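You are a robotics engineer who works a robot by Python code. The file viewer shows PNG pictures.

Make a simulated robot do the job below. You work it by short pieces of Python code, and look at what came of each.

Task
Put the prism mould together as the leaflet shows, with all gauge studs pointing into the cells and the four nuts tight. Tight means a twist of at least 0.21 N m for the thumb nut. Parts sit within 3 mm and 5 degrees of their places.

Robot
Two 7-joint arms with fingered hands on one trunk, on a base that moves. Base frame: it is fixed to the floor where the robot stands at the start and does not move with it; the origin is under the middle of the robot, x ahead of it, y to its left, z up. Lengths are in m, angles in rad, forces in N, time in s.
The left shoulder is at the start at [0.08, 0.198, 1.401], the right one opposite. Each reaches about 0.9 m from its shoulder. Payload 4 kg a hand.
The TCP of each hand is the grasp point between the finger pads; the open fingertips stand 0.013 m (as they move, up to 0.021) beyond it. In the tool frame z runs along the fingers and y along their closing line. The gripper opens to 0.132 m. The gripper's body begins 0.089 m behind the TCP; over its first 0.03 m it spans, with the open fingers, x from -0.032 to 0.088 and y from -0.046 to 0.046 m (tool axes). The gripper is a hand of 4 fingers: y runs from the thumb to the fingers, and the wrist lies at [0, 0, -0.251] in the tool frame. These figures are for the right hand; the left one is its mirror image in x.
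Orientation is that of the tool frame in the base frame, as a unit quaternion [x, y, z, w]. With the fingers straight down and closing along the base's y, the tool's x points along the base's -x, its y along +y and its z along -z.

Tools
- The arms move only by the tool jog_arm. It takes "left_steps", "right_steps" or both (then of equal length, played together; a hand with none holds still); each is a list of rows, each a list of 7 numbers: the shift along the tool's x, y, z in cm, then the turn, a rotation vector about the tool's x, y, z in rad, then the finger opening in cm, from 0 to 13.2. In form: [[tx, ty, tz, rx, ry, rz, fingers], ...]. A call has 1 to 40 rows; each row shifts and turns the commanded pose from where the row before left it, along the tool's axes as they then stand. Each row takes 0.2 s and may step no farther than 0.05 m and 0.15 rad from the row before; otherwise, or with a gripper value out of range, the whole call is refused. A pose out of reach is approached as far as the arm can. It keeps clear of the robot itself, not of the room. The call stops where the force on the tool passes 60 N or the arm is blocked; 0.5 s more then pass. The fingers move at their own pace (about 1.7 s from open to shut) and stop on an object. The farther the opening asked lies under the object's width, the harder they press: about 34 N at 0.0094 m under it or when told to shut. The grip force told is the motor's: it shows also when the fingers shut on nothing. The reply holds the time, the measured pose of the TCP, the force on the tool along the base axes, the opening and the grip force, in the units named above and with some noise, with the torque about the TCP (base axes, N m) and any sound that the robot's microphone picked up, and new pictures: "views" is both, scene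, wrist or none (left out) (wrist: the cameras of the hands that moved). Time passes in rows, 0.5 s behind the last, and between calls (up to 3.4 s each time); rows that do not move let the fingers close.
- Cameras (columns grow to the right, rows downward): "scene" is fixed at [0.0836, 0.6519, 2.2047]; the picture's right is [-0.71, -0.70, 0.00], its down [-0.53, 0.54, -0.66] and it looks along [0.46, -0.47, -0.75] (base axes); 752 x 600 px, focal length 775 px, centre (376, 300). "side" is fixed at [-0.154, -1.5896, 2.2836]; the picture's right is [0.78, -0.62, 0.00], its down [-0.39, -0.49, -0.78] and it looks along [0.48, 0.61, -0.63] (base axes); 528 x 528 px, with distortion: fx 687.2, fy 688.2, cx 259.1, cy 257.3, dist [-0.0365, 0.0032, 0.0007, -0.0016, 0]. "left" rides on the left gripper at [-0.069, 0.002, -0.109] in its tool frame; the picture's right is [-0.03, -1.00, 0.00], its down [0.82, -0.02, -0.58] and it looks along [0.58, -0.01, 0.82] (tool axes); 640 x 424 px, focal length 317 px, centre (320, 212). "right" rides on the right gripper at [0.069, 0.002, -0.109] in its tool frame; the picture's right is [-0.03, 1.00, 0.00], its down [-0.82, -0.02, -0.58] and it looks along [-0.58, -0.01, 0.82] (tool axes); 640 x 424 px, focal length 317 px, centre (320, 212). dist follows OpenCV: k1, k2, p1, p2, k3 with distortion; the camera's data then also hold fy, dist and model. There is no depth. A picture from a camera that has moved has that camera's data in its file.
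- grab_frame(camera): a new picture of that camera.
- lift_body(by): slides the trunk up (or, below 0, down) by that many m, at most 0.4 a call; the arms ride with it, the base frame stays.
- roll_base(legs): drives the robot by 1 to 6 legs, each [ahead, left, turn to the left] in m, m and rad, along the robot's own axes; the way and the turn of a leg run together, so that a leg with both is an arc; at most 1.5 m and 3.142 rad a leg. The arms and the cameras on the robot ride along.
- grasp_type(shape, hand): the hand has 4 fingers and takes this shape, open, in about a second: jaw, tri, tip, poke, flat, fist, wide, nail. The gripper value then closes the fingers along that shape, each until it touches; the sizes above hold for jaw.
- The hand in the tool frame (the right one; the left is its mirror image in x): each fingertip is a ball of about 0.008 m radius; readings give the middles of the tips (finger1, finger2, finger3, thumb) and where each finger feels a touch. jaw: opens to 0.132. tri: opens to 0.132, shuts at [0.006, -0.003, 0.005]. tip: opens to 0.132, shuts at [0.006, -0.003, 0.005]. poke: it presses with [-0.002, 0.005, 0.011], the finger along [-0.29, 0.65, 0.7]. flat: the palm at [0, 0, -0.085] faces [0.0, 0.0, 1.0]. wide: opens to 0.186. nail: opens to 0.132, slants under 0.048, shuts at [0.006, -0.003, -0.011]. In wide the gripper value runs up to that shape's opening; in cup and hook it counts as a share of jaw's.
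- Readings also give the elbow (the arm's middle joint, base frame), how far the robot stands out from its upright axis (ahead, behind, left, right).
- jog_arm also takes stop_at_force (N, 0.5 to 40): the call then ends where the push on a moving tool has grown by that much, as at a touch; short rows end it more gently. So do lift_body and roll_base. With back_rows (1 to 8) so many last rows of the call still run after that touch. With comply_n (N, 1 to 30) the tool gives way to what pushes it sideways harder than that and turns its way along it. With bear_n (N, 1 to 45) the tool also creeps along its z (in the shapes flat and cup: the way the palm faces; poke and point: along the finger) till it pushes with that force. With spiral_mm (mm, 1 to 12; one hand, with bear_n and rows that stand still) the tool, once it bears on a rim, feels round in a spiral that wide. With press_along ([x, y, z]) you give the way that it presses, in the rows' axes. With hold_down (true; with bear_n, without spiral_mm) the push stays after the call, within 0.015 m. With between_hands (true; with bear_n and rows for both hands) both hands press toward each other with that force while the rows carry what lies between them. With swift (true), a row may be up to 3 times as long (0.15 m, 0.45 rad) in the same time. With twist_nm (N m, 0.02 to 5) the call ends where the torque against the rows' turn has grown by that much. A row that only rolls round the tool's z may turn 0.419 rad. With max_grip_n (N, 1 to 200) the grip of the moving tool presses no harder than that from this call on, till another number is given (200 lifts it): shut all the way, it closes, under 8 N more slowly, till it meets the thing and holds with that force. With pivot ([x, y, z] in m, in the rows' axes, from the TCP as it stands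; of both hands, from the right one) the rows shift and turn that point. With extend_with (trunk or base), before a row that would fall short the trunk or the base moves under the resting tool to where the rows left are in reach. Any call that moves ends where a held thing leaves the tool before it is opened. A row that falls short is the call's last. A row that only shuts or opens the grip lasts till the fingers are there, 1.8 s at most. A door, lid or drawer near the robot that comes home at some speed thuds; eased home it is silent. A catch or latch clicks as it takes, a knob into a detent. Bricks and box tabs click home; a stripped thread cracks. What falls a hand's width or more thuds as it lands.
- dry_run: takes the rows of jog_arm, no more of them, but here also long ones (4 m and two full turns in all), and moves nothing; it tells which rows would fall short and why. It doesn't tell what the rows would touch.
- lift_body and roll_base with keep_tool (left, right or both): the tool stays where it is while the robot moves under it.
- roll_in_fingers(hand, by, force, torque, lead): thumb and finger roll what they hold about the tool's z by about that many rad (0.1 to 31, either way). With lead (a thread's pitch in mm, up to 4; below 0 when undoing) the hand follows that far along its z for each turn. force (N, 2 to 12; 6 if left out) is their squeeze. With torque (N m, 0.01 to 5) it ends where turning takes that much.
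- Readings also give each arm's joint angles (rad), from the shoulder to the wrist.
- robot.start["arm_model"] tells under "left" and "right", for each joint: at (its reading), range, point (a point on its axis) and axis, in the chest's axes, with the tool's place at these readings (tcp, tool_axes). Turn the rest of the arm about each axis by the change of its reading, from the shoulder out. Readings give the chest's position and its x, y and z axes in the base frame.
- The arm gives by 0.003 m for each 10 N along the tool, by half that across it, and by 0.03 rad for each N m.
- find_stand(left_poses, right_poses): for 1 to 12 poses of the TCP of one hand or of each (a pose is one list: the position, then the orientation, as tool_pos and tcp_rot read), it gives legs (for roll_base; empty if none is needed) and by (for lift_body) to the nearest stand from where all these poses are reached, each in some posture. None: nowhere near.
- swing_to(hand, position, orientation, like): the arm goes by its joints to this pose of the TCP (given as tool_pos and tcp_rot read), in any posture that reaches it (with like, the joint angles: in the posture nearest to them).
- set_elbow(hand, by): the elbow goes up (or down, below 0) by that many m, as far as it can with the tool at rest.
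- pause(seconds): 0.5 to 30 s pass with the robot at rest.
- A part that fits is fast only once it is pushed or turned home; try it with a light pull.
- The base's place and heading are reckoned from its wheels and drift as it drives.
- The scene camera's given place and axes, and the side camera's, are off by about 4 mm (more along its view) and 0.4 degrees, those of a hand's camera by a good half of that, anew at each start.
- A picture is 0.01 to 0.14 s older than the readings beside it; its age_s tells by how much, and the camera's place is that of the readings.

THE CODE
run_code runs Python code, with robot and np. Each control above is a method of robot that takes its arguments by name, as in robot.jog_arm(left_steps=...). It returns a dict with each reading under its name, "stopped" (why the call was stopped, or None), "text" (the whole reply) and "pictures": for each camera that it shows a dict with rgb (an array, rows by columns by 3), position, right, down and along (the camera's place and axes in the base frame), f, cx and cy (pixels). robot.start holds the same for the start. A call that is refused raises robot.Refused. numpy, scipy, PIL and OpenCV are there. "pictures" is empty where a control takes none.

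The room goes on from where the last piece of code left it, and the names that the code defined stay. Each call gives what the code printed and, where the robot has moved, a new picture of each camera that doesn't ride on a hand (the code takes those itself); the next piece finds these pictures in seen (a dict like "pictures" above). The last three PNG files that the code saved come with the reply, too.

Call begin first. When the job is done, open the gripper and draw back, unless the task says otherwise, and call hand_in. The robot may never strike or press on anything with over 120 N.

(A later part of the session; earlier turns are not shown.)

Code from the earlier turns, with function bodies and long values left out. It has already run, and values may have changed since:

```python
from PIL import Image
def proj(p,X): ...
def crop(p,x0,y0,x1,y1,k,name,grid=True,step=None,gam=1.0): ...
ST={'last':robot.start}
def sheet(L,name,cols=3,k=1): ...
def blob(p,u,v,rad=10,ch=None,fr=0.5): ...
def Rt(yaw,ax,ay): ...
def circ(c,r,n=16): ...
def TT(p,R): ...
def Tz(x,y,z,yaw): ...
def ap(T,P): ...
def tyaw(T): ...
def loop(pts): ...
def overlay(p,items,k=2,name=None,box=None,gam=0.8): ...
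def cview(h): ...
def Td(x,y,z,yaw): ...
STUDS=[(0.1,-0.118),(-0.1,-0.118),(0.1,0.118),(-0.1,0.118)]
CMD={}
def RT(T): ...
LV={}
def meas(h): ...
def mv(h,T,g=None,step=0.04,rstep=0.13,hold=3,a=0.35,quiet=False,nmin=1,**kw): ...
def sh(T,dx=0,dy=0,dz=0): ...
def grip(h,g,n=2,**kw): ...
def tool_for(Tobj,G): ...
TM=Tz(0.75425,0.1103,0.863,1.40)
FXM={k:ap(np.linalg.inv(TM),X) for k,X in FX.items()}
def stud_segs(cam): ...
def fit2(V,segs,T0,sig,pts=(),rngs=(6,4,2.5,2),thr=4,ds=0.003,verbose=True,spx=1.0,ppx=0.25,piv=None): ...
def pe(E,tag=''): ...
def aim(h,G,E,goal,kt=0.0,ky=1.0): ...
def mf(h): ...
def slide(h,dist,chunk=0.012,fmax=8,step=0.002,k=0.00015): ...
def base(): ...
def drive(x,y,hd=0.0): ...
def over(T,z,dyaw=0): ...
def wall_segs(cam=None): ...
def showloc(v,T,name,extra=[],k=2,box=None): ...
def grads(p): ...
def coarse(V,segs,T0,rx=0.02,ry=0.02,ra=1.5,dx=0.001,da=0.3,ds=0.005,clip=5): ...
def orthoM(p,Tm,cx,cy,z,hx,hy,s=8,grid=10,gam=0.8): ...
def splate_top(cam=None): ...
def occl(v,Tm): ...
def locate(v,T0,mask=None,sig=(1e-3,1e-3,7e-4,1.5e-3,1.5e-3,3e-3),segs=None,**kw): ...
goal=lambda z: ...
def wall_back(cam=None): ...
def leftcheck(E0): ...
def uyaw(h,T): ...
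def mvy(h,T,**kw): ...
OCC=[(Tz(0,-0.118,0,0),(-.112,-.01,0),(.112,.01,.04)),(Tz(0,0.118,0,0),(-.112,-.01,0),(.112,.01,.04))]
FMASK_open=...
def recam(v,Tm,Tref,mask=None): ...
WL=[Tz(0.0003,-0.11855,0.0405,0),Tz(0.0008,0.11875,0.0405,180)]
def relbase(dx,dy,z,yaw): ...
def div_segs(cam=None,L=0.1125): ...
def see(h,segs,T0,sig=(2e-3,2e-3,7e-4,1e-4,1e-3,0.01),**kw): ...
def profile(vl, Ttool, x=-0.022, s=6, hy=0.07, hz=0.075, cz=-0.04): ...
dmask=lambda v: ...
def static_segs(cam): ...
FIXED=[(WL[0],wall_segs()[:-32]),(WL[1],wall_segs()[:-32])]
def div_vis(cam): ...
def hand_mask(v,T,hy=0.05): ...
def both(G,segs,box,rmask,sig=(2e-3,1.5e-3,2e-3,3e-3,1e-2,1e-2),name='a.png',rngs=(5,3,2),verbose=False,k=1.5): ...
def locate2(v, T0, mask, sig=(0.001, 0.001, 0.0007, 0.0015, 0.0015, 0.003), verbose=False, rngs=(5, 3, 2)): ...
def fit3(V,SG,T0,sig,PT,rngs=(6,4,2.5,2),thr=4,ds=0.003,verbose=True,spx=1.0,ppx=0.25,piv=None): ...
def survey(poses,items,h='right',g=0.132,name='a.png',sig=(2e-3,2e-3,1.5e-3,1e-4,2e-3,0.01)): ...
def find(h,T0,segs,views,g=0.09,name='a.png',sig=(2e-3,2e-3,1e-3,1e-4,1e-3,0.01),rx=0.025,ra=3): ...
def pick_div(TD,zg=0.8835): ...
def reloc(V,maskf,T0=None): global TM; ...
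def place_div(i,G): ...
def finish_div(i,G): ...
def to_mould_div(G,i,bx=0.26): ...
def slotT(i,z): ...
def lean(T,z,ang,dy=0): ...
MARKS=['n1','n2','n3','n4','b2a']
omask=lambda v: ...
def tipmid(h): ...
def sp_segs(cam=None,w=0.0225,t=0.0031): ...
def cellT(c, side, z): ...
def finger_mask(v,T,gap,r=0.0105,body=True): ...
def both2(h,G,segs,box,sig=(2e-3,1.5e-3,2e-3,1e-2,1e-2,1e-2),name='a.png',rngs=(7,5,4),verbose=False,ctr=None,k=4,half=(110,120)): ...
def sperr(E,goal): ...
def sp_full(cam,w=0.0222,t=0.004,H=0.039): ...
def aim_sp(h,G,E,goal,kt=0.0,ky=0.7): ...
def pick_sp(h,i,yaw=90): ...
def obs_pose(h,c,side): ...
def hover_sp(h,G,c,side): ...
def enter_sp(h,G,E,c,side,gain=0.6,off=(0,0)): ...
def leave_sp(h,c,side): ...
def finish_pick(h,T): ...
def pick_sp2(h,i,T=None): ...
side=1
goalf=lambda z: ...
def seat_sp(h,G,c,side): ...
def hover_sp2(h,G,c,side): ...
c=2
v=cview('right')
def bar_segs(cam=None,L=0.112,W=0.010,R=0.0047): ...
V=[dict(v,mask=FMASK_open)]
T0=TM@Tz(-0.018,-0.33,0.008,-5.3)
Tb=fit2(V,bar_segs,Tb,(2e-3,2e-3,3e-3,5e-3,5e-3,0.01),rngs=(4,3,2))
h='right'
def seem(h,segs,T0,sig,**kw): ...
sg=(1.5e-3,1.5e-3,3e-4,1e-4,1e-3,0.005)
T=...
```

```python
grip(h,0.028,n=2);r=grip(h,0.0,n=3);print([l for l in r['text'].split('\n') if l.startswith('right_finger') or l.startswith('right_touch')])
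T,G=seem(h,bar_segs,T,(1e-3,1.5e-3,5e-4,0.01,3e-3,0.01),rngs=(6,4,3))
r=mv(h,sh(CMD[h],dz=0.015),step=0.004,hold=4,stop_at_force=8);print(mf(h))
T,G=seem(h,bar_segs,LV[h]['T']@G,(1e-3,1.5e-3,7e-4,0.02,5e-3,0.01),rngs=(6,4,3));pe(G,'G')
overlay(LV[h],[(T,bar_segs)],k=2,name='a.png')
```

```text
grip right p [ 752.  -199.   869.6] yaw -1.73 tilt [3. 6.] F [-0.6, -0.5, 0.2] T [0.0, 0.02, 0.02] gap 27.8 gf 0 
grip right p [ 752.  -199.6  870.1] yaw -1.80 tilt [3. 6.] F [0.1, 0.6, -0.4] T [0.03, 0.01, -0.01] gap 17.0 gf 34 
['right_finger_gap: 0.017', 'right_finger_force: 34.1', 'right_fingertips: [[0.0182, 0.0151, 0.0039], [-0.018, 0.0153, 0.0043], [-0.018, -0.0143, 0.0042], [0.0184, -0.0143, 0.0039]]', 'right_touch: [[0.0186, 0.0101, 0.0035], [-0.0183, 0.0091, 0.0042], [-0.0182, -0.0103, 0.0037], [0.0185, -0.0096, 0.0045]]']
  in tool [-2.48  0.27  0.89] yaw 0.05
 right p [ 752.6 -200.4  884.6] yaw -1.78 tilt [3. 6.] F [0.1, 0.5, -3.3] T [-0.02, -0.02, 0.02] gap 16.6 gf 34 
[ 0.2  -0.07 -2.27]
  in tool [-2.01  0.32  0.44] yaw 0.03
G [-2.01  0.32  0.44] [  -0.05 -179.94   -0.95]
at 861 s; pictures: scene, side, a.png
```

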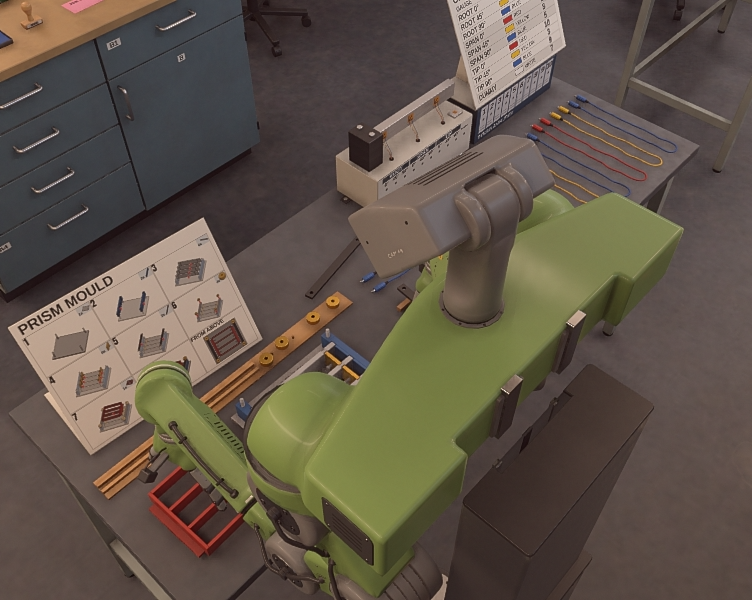

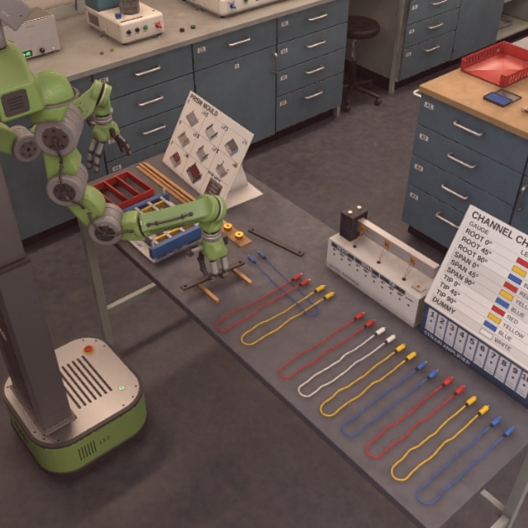

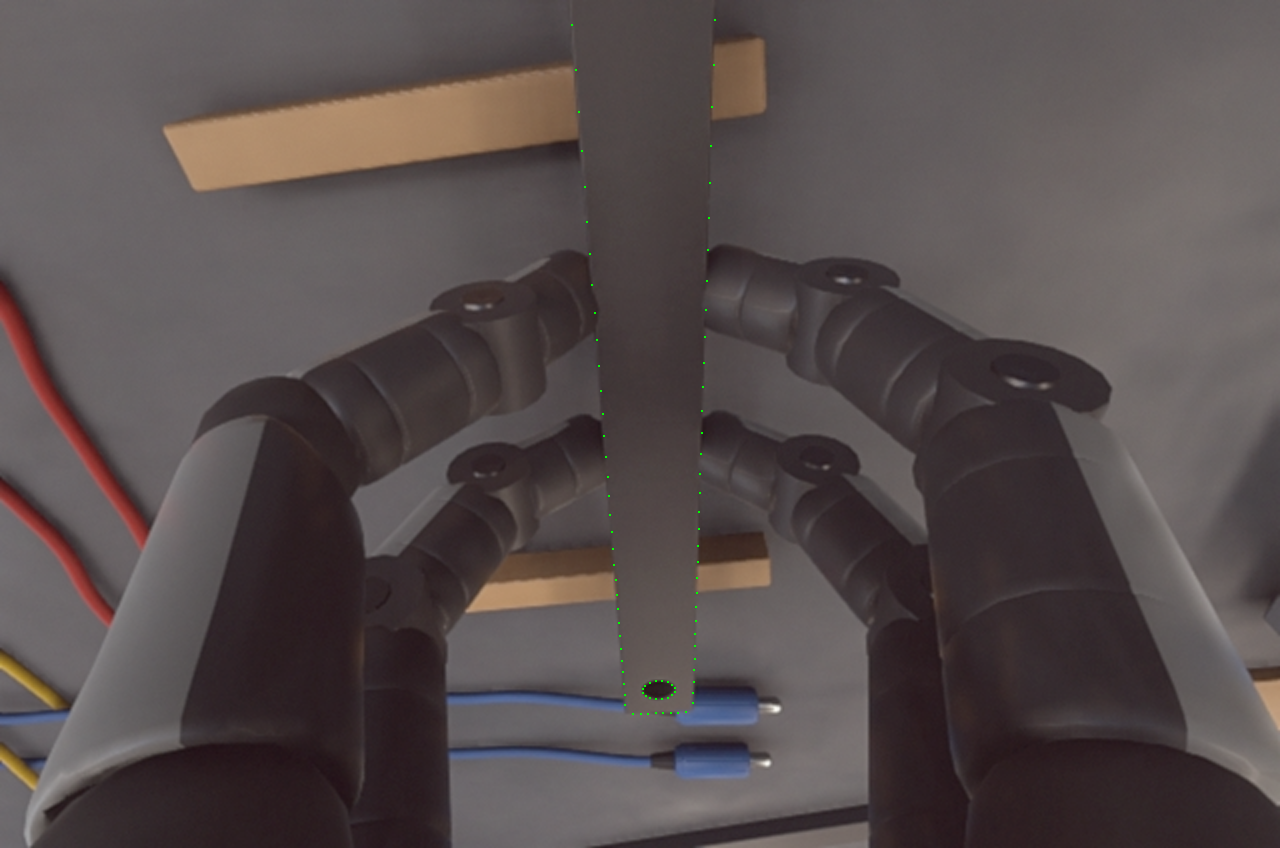

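```python
BBOX=((-.112,-.010,-.007),(.112,.010,0))
def barT(side,z): return Tz(0,0.118*side,z,0)
print([ (np.round(w[:3,3]*1000,2),round(tyaw(w),2)) for w in (WL.values() if isinstance(WL,dict) else WL)])
mv(h,sh(CMD[h],dz=0.10),step=0.02,quiet=True,hold=0)
mv('left',TM@TT([0,0.25,0.13],Rt(90,-18,0)),quiet=True,hold=0)
mv(h,tool_for(TM@barT(1,0.12),G),step=0.03,quiet=True)
r=mv(h,tool_for(TM@barT(1,0.082),G),step=0.008,stop_at_force=3);assert not r['stopped']
mv('left',TM@TT([0,0.24,0.125],Rt(90,-18,0)),hold=4)
E,G=both2(h,G,bar_segs,BBOX,sig=(2e-3,1e-3,1.5e-3,0.02,1e-2,1e-2),name=None,verbose=True);pe(np.linalg.inv(barT(1,0))@E,'E');pe(G,'G')
wh,wo=LV['both']
Image.fromarray(np.vstack([overlay(w,[(TM,static_segs),(TM@E,bar_segs)],k=2) for w in(wh,wo)])).save('a.png')
```

```text
[(array([   0.3 , -118.55,   40.5 ]), np.float64(0.0)), (array([  0.8 , 118.75,  40.5 ]), np.float64(180.0))]
 right p [735.7 248.7 944.3] yaw 3.65 tilt [-4. 12.] F [-0.6, -0.2, -2.5] T [-0.01, 0.0, -0.04] gap 16.7 gf 34 
 left p [732.2 369.6 987.3] yaw 93.71 tilt [  20. -306.] F [0.6, 0.3, -0.5] T [0.0, -0.01, -0.02] gap 130.7 gf 0 
  fit: n 187 pts 2 inl 114 med 0.55 dx mm [ 1.22 -0.05  1.02] deg [0.03 0.02 0.07] sd [0.2  0.22 0.29 0.06 0.08 0.03]
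  fit: n 512 pts 1 inl 395 med 0.30 dx mm [ 1.33 -2.07  0.95] deg [-0.01 -0.   -0.02] sd [0.41 0.26 0.35 0.05 0.06 0.05]
  fit: n 182 pts 0 inl 157 med 0.21 dx mm [-3.72 -0.4   1.84] deg [ 0.44 -0.35  0.01] sd [0.24 0.06 0.1  0.58 0.08 0.06]
E [-4.71 -0.51 81.72] [ 0.09 -0.42 -0.09]
G [ 1.71 -0.07 -1.4 ] [  0.07 179.7    0.25]
at 871 s; pictures: scene, side, a.png
```

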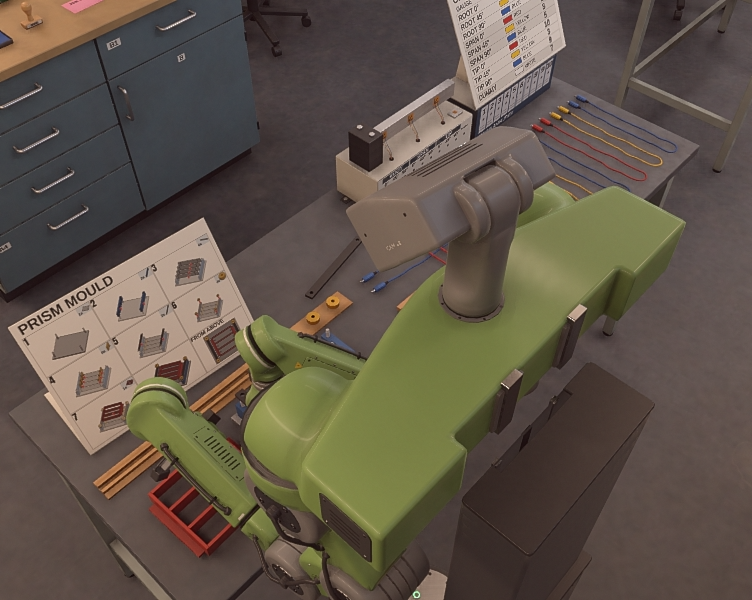

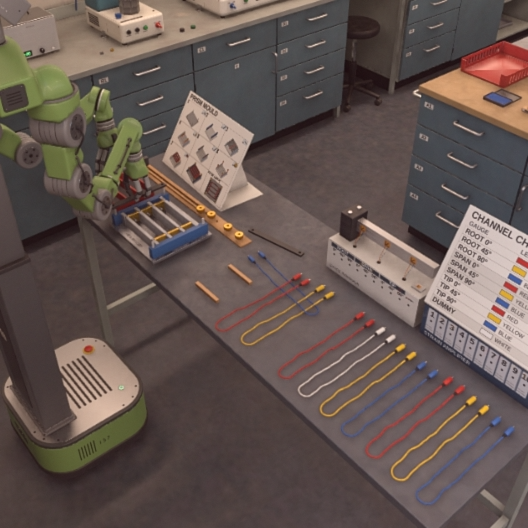

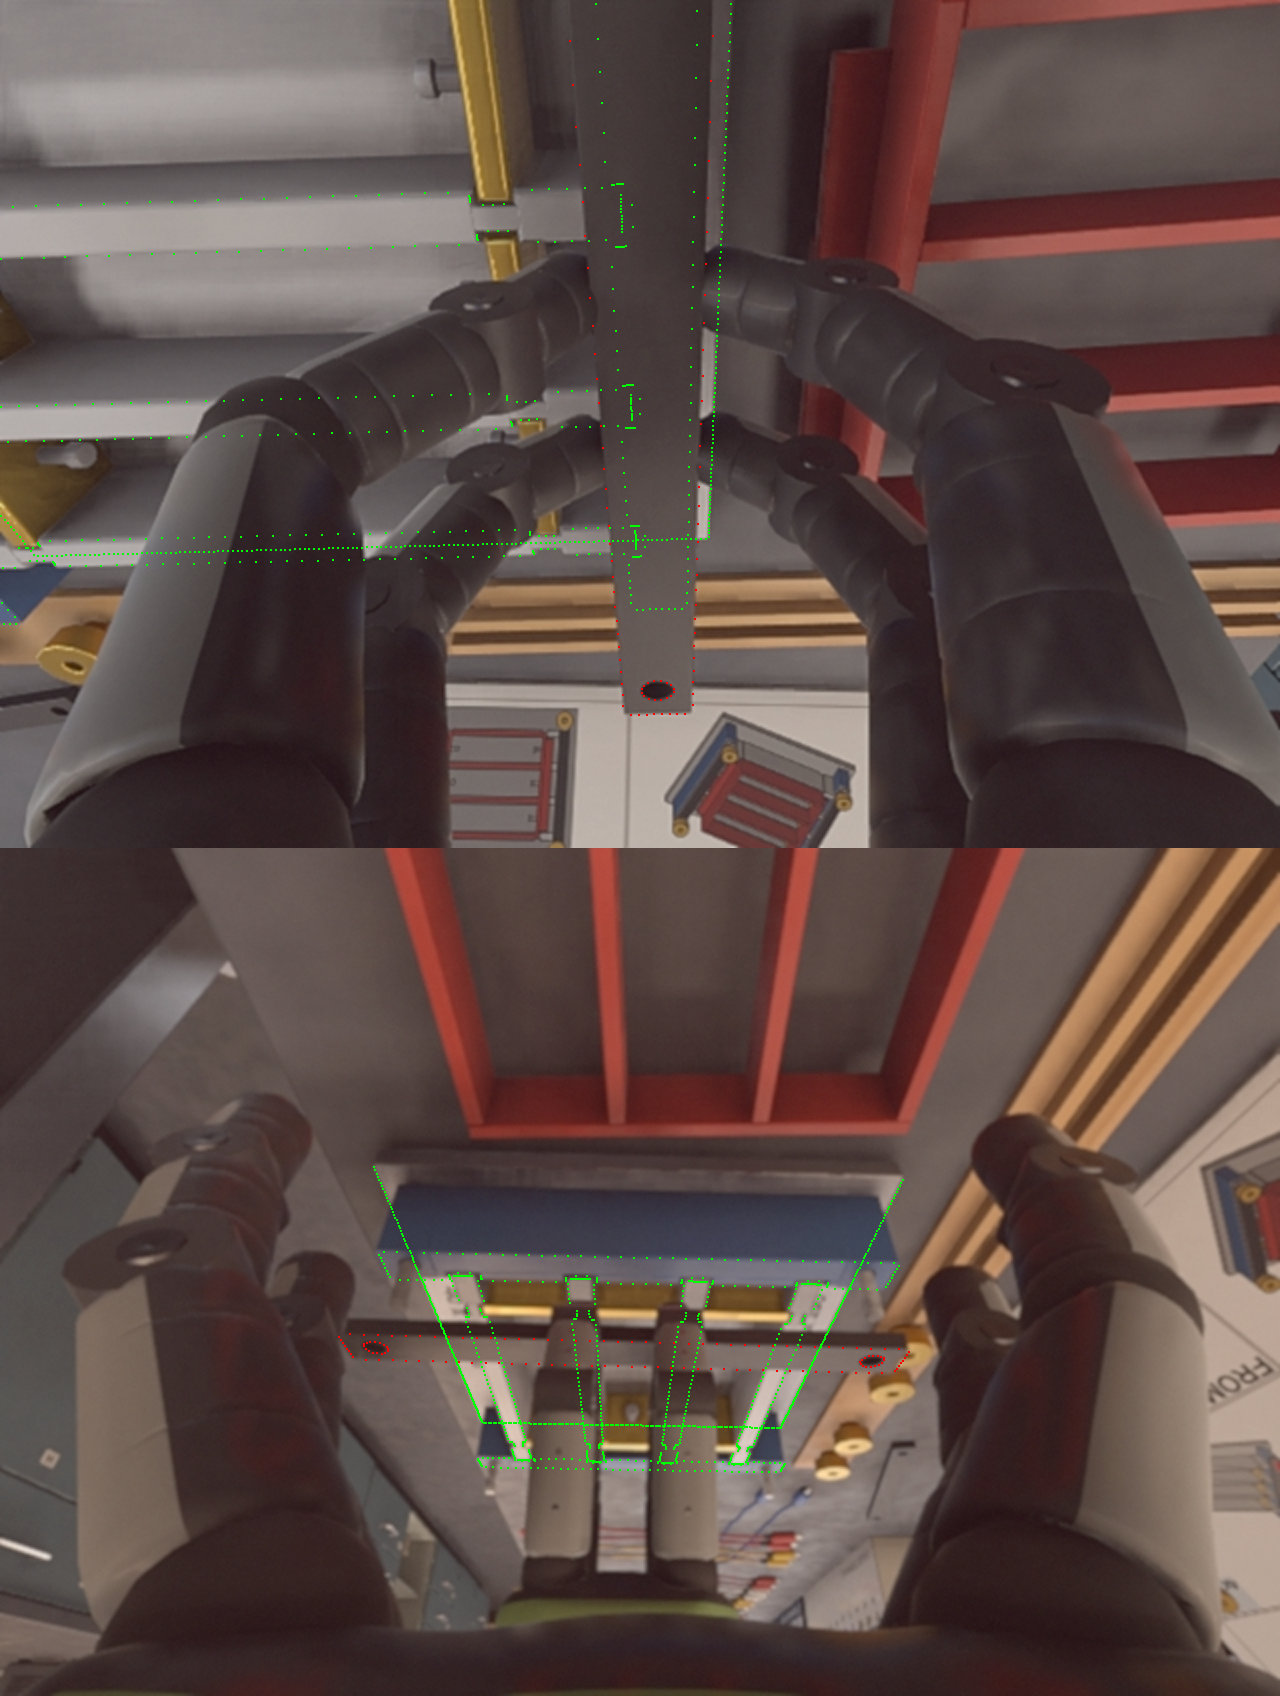

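```python
print(STUDS)
def barview(E,side,name='a.png'):
    wh,wo=LV['both'];ims=[]
    for w,xs in((wo,(-0.1,0.1)),(wh,(0.1,))):
        for x in xs:
            u,v_=proj(w,ap(TM,[x,0.118*side,0.062]))[0];u=int(np.clip(u,40,600));v_=int(np.clip(v_,40,384))
            ims.append(overlay(w,[(TM,stud_segs),(TM@E,bar_segs)],k=7,box=(u-40,v_-40,u+40,v_+40)))
    Image.fromarray(np.hstack(ims)).save(name)
def barerr(E,side):
    D=np.linalg.inv(barT(side,0))@E;a=ap(D,[-.1,0,-.007])+[.1,0,0];b=ap(D,[.1,0,-.007])-[.1,0,0]
    print('  near',(a*1000).round(2),'far',(b*1000).round(2),'rot',np.degrees(RT(D).as_rotvec()).round(2));return a,b
side=1
for z,kt in((0.078,0.8),(0.0745,0),(0.0725,0)):
    r=mv(h,aim(h,G,E,barT(side,z),kt=kt,ky=0.8),step=0.003,a=0,stop_at_force=3,hold=3,quiet=True);assert not r['stopped']
    E,G=both2(h,G,bar_segs,BBOX,sig=(7e-4,5e-4,7e-4,0.01,3e-3,3e-3),rngs=(4,3),name=None);barerr(E,side)
barview(E,side)
```

```text
[(0.1, -0.118), (-0.1, -0.118), (0.1, 0.118), (-0.1, 0.118)]
  near [-0.27 -0.64 70.83] far [-0.28  0.18 72.38] rot [ 0.34 -0.44  0.24]
Traceback (most recent call last):
  File "code65", line 20, in both2
    Th=locate2(vh,TM,fh|hull_mask(vh,O,*box,grow=2),sig=(1.5e-3,1.5e-3,1e-3,2e-3,2e-3,4e-3),verbose=verbose);To=locate2(vo,TM,fo|hull_mask(vo,O,*box,grow=5),sig=(1.5e-3,1.5e-3,1e-3,2e-3,2e-3,4e-3),verbose=verbose)
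                                                                                                                ~~~~~~~^^^^^^^^^^^^^^^^^^^^^^^^^^^^^^^^^^^^^^^^^^^^^^^^^^^^^^^^^^^^^^^^^^^^^^^^^^^^^^^^^^^^^^^^^^^^^^
  File "code45", line 25, in locate2
    return fit3([w1,w2],[plate_segs,sum([tsegs(T,sg) for T,sg in FIXED],[])],T0,sig,[[FXM[k] for k in MARKS],[]],rngs=rngs,verbose=verbose,piv=v['position'])
  File "code45", line 43, in fit3
    b=blob(p,u,w,rad=10,fr=0.6)
  File "code10", line 14, in blob
    return (x0+(M['m10']/M['m00']+.5)/k, y0+(M['m01']/M['m00']+.5)/k, np.sqrt(M['m00']/np.pi)/k)
                ~~~~~~~~^~~~~~~~~
ZeroDivisionError: float division by zero
at 874 s; pictures: scene, side
```

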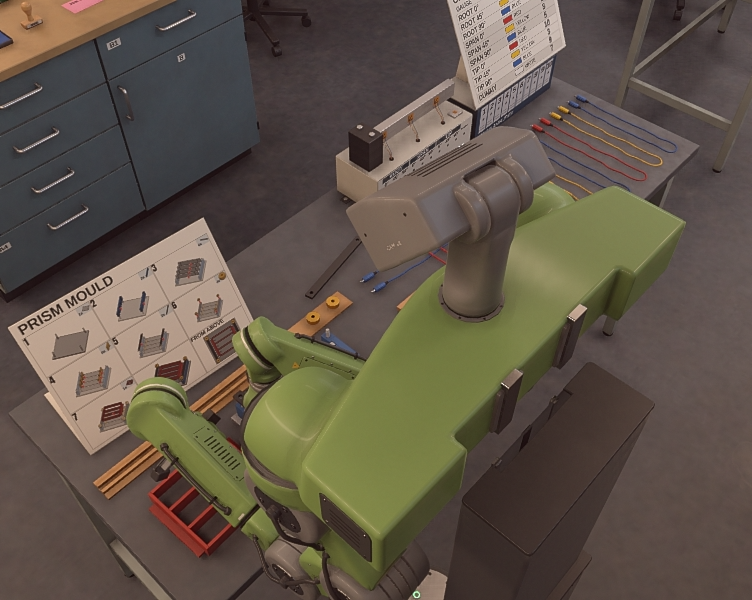

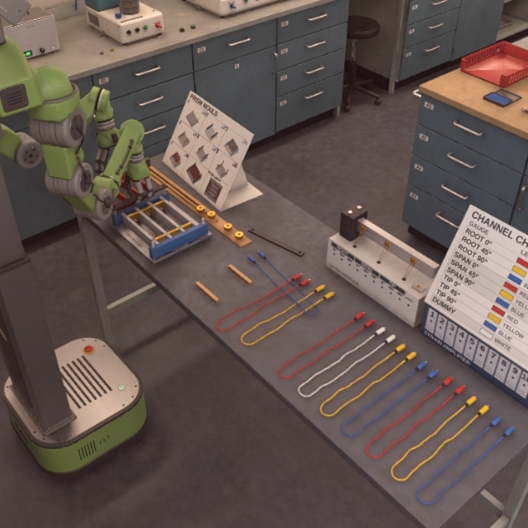

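```python
_blob0=blob
def blob(*a,**k):
    try: return _blob0(*a,**k)
    except ZeroDivisionError: return None
E,G=both2(h,G,bar_segs,BBOX,sig=(7e-4,5e-4,7e-4,0.01,3e-3,3e-3),rngs=(4,3),name=None);barerr(E,side)
r=mv(h,aim(h,G,E,barT(side,0.0728),kt=0.0,ky=0.8),step=0.003,a=0,stop_at_force=3,hold=3,quiet=True);assert not r['stopped']
E,G=both2(h,G,bar_segs,BBOX,sig=(7e-4,5e-4,7e-4,0.01,3e-3,3e-3),rngs=(4,3),name=None);barerr(E,side)
barview(E,side)
```

```text
near [ 0.78  0.77 66.09] far [ 0.77  1.73 66.67] rot [ 0.66 -0.17  0.28]
  near [ 0.11 -0.55 65.43] far [ 0.1   0.5  66.15] rot [ 0.83 -0.2   0.3 ]
at 875 s; pictures: scene, side, a.png
```

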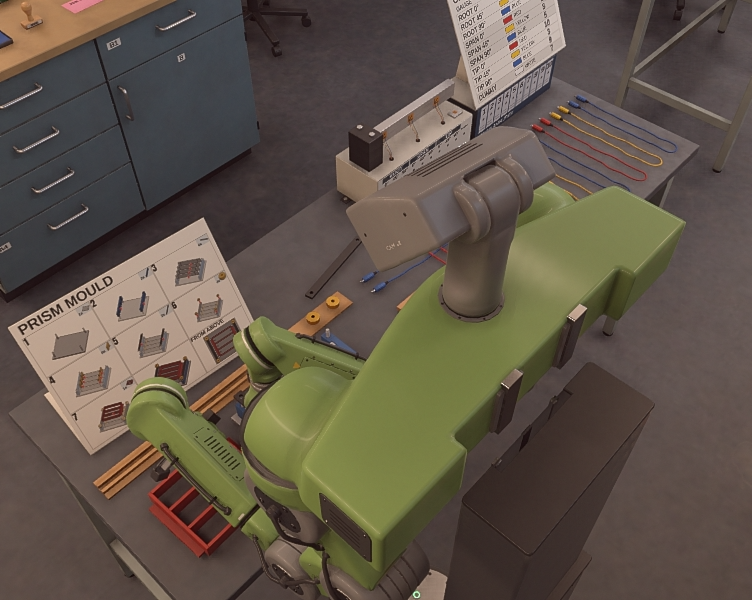

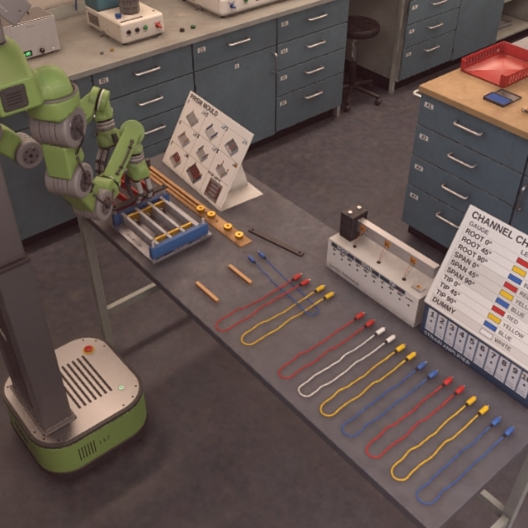

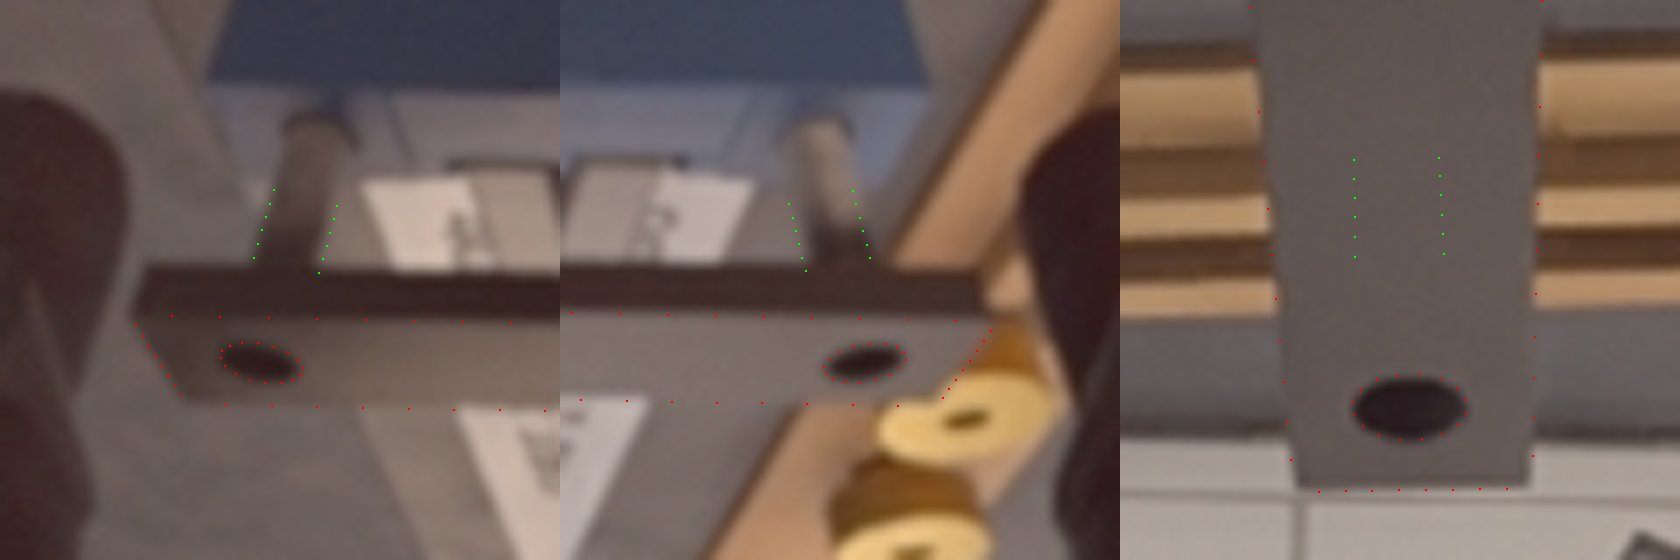

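```python
for it in range(3):
    a,b=barerr(E,side)
    if abs(a[1]-b[1])<0.0005 and abs(a[1]+b[1])<0.0008 and abs(a[0])<0.0005: break
    r=mv(h,aim(h,G,E,barT(side,0.0722),kt=0.0,ky=0.9),step=0.003,a=0,stop_at_force=3,hold=3,quiet=True);assert not r['stopped']
    E,G=both2(h,G,bar_segs,BBOX,sig=(7e-4,5e-4,7e-4,0.005,3e-3,3e-3),rngs=(4,3),name=None)
barerr(E,side)
r=mv(h,sh(CMD[h],dz=-0.008),step=0.0015,a=0,stop_at_force=6,hold=3);print(r['stopped'],mf(h))
E,G2=both2(h,G,bar_segs,BBOX,sig=(7e-4,5e-4,7e-4,0.005,5e-3,3e-3),rngs=(4,3),name=None);barerr(E,side)
barview(E,side)
```

```text
near [ 0.11 -0.55 65.43] far [ 0.1   0.5  66.15] rot [ 0.83 -0.2   0.3 ]
  near [ 0.35  0.15 65.24] far [ 0.35 -0.57 65.58] rot [ 0.77 -0.1  -0.2 ]
  near [ 0.26  0.13 65.17] far [ 0.26 -0.55 65.6 ] rot [ 0.8  -0.12 -0.19]
  near [ 0.24  0.16 65.16] far [ 0.24 -0.52 65.61] rot [ 0.84 -0.13 -0.19]
 right p [741.1 248.2 926.6] yaw 3.24 tilt [-3.  6.] F [0.8, 1.0, -3.6] T [0.02, 0.01, 0.0] gap 16.1 gf 34 
None [ 1.07  0.55 -3.23]
  near [-0.28 -0.11 58.39] far [-0.28 -0.32 58.81] rot [ 0.89 -0.12 -0.06]
at 880 s; pictures: scene, side, a.png
```

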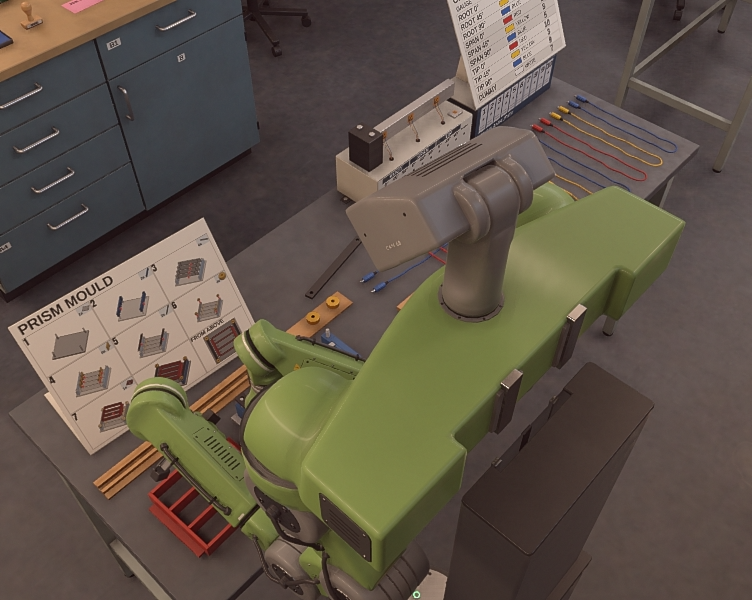

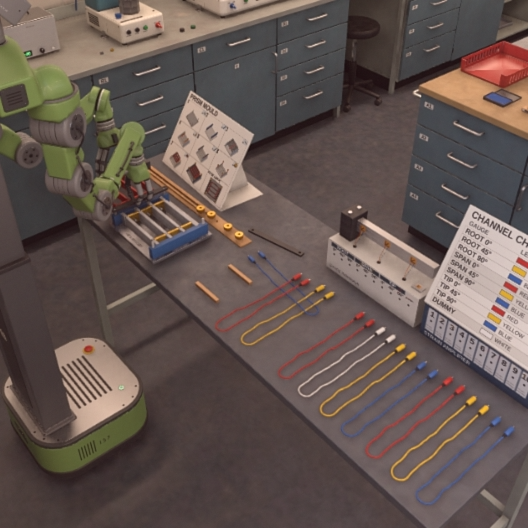

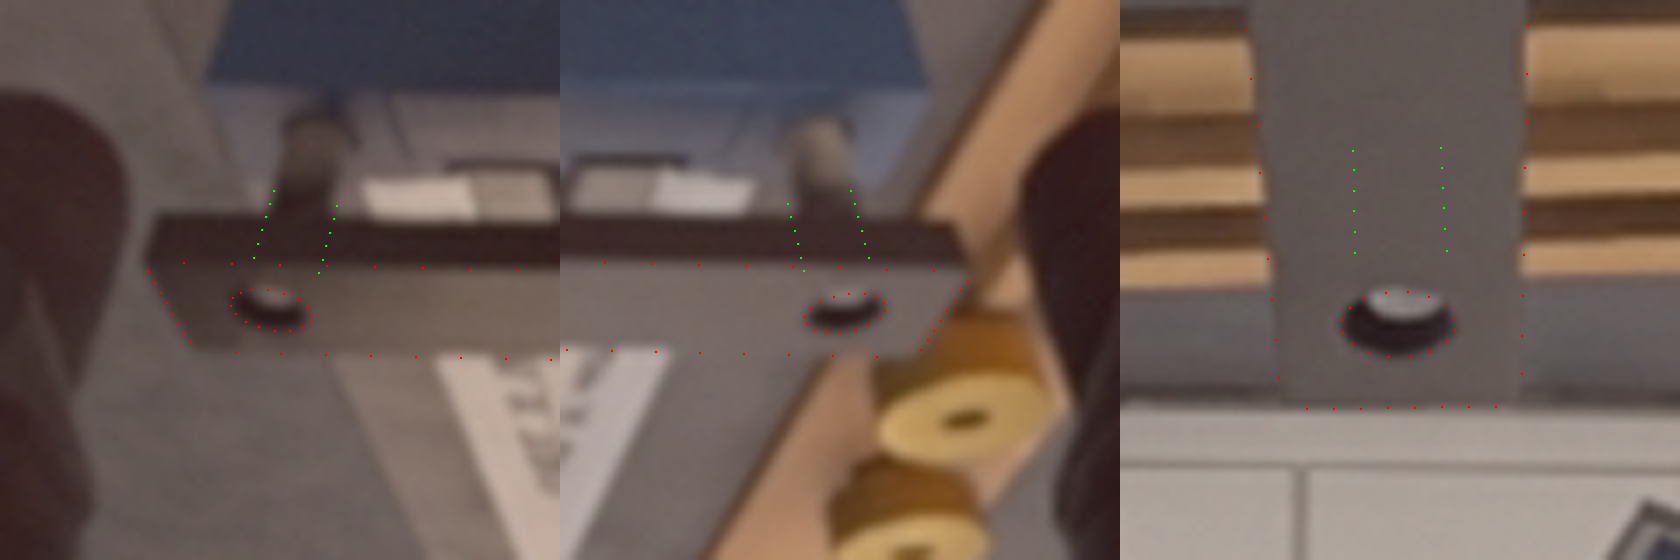

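```python
z=meas(h)[2,3]-TM[2,3];st=slide(h,z-0.0545,chunk=0.005,fmax=6);print(st,meas(h)[2,3]-TM[2,3])
grip(h,0.026,n=2);grip(h,0.04,n=3);print(mf(h))
mv(h,sh(CMD[h],dz=0.03),step=0.008,quiet=True)
vl=cview('left');vr=cview('right')
Image.fromarray(np.vstack([overlay(w,[(TM@barT(1,0.0475),bar_segs)],k=2) for w in(vr,vl)])).save('a.png')
```

```text
right p [742.8 249.  921.3] yaw 3.24 tilt [-4.  7.] F [0.3, 1.8, -2.6] T [-0.03, 0.01, 0.01] gap 16.1 gf 33 
 right p [740.6 249.2 917.8] yaw 3.16 tilt [-5.  8.] F [3.5, 0.0, -2.6] T [0.01, -0.03, 0.03] gap 16.2 gf 34 
False 0.054945932051636004
grip right p [740.5 249.4 917.6] yaw 3.18 tilt [-5.  7.] F [-0.9, 0.3, 1.2] T [-0.02, -0.02, -0.01] gap 26.7 gf 0 
grip right p [739.9 249.9 918.5] yaw 3.60 tilt [-3.  8.] F [-0.9, 0.1, 2.5] T [-0.09, -0.07, 0.01] gap 38.8 gf 0 
[-0.41  0.39  1.79]
at 887 s; pictures: scene, side, a.png
```

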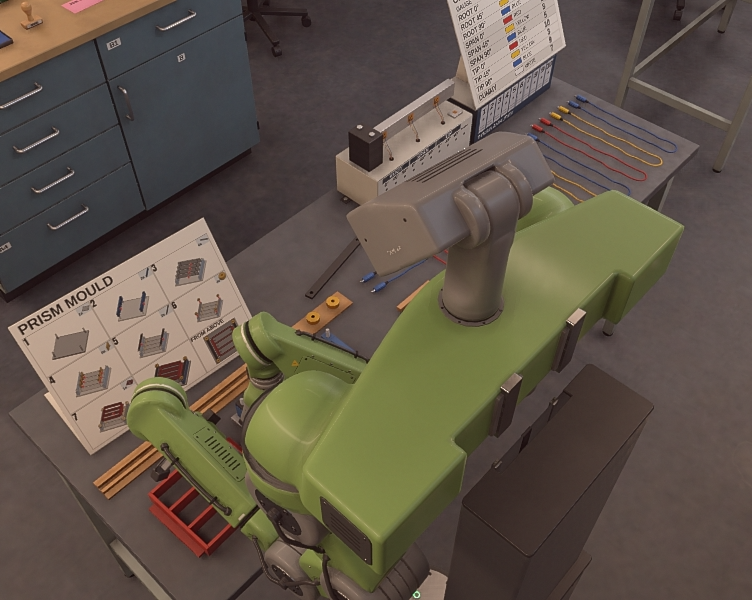

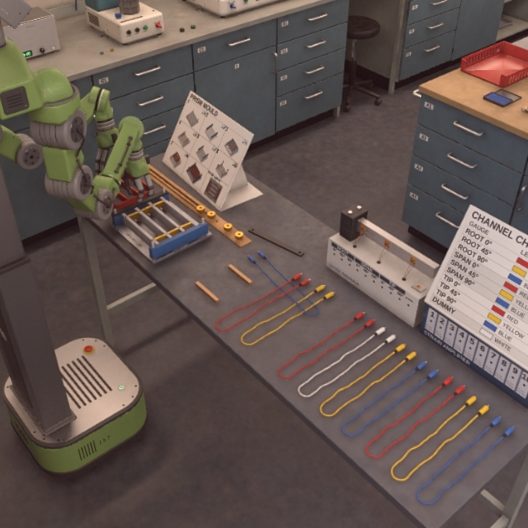

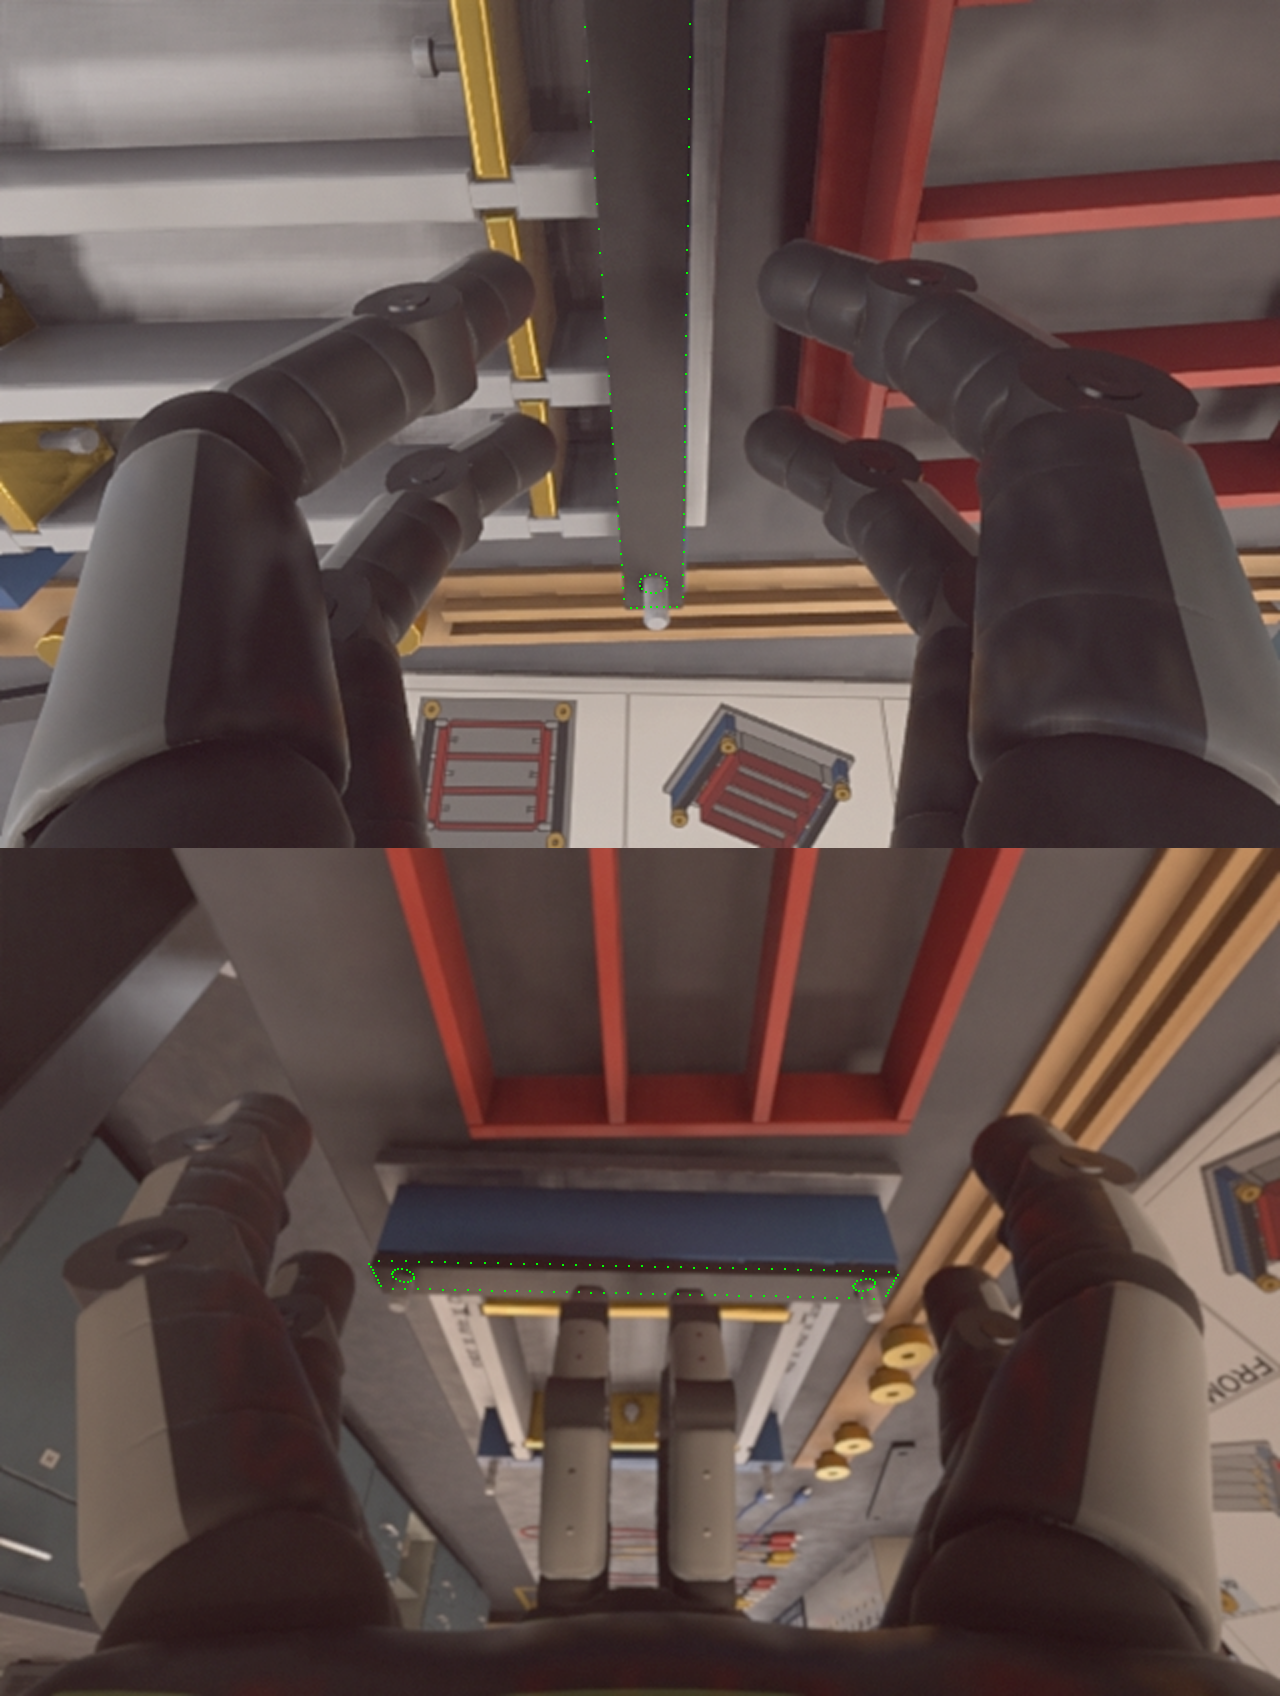

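```python
mv(h,TM@Td(0.0,0.10,0.14,0),quiet=True,hold=0)
mv('left',TM@Td(0.03,0.33,0.15,110),quiet=True,hold=0)
out,W=survey([((-0.02,0.08,0.13),0),((0.02,0.03,0.14),80)],[(barT(1,0.0475),bar_segs)],name='a.png')
BARS={1:out[0]}
print([(np.round(T[:3,3],3),len(s)) for T,s in FIXED]); print([(np.round(o[0][:3,3],3),o[1:]) for o in OCC])
```

```text
fit: n 171 pts 0 inl 132 med 0.30 dx mm [-0.07 -0.37  1.5 ] deg [ 0.   -0.01 -0.11] sd [0.35 0.14 0.26 0.01 0.1  0.09]
rel [-0.07 -0.37  1.5 ] [ 0.   -0.01 -0.11]
[(array([ 0.   , -0.119,  0.04 ]), 20), (array([0.001, 0.119, 0.04 ]), 20), (array([ 0.078, -0.001,  0.04 ]), 16), (array([ 0.027, -0.   ,  0.041]), 16), (array([-0.026, -0.   ,  0.04 ]), 16), (array([-0.078,  0.001,  0.041]), 16)]
[(array([ 0.   , -0.118,  0.   ]), ((-0.112, -0.01, 0), (0.112, 0.01, 0.04))), (array([0.   , 0.118, 0.   ]), ((-0.112, -0.01, 0), (0.112, 0.01, 0.04))), (array([0.079, 0.   , 0.04 ]), ((-0.113, -0.006, -0.04), (0.113, 0.006, 0))), (array([ 0.026, -0.   ,  0.04 ]), ((-0.113, -0.006, -0.04), (0.113, 0.006, 0))), (array([-0.026, -0.   ,  0.04 ]), ((-0.113, -0.006, -0.04), (0.113, 0.006, 0))), (array([-0.078, -0.   ,  0.04 ]), ((-0.113, -0.006, -0.04), (0.113, 0.006, 0)))]
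at 895 s; pictures: scene, side, a.png
```

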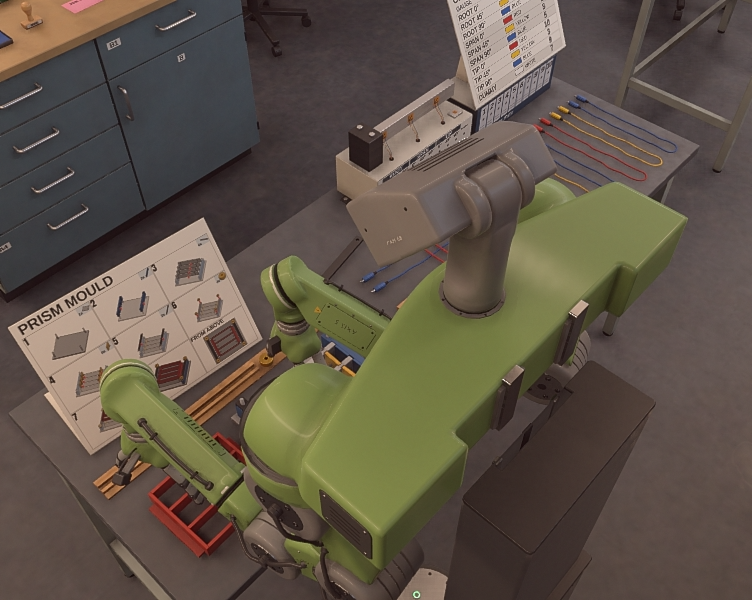

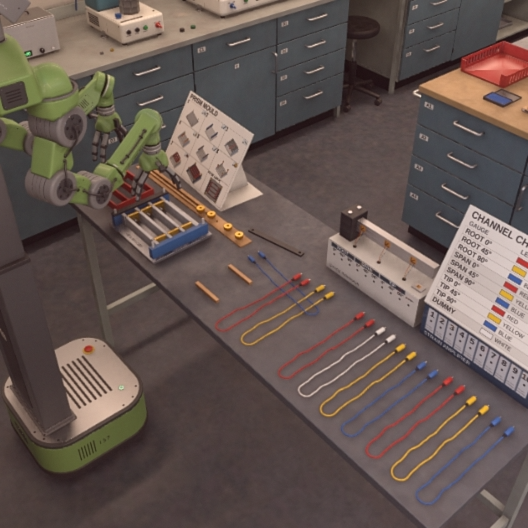

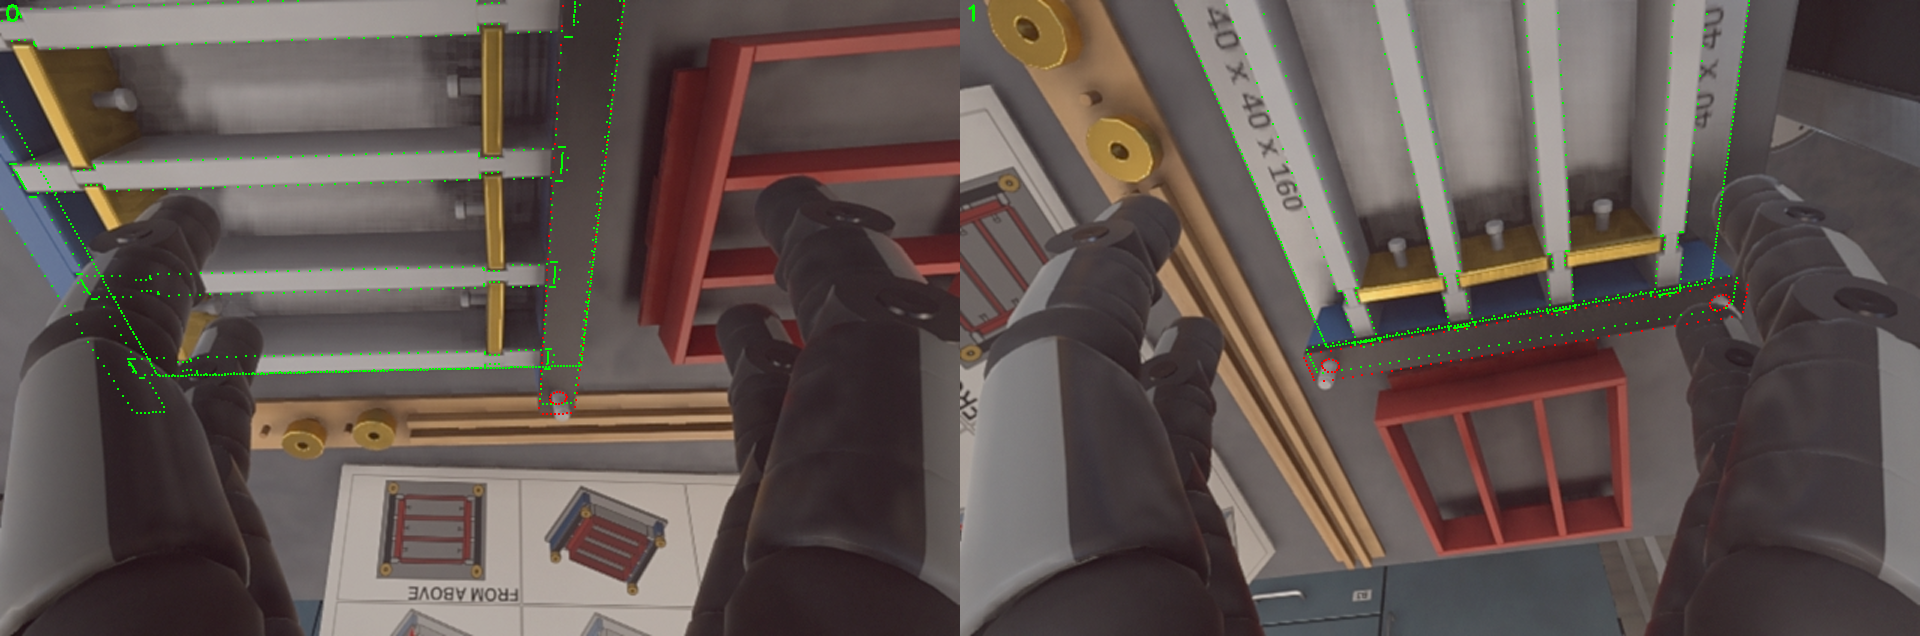

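```python
BBOX=((-.112,-.010,-.008),(.112,.010,0))
def add_bar(side,T):
    i=0 if side<0 else 1
    FIXED[i]=(T,bar_segs()[:4]);OCC[i]=(OCC[i][0],OCC[i][1],(0.112,0.01,0.0485))
    for j in range(2,6):
        A,sg=FIXED[j];FIXED[j]=(A,[s for s in sg if not (min(ap(A,s[0])[1]*side,ap(A,s[1])[1]*side)>0.100)])
BARS[1]=Tz(0,0.1178,0.0487,-0.05);add_bar(1,BARS[1]);print([len(s) for _,s in FIXED])
mv(h,TM@Td(0.04,-0.14,0.15,80),quiet=True)
drive(0.425,-0.02,0.064)
```

```text
[20, 4, 15, 15, 15, 15]
drive [ 0.4227 -0.0214  0.058 ] None []
 right p [ 883.5 -231.9 1012.3] yaw 83.64 tilt [-1.  1.] F [0.8, -0.1, -0.4] T [0.01, 0.01, -0.03] gap 130.9 gf 0 
 left p [ 844.5  240.4 1014.4] yaw 113.67 tilt [-0. -5.] F [-0.3, -0.1, 0.4] T [-0.01, 0.01, -0.02] gap 130.7 gf 0
at 901 s; pictures: scene, side
```

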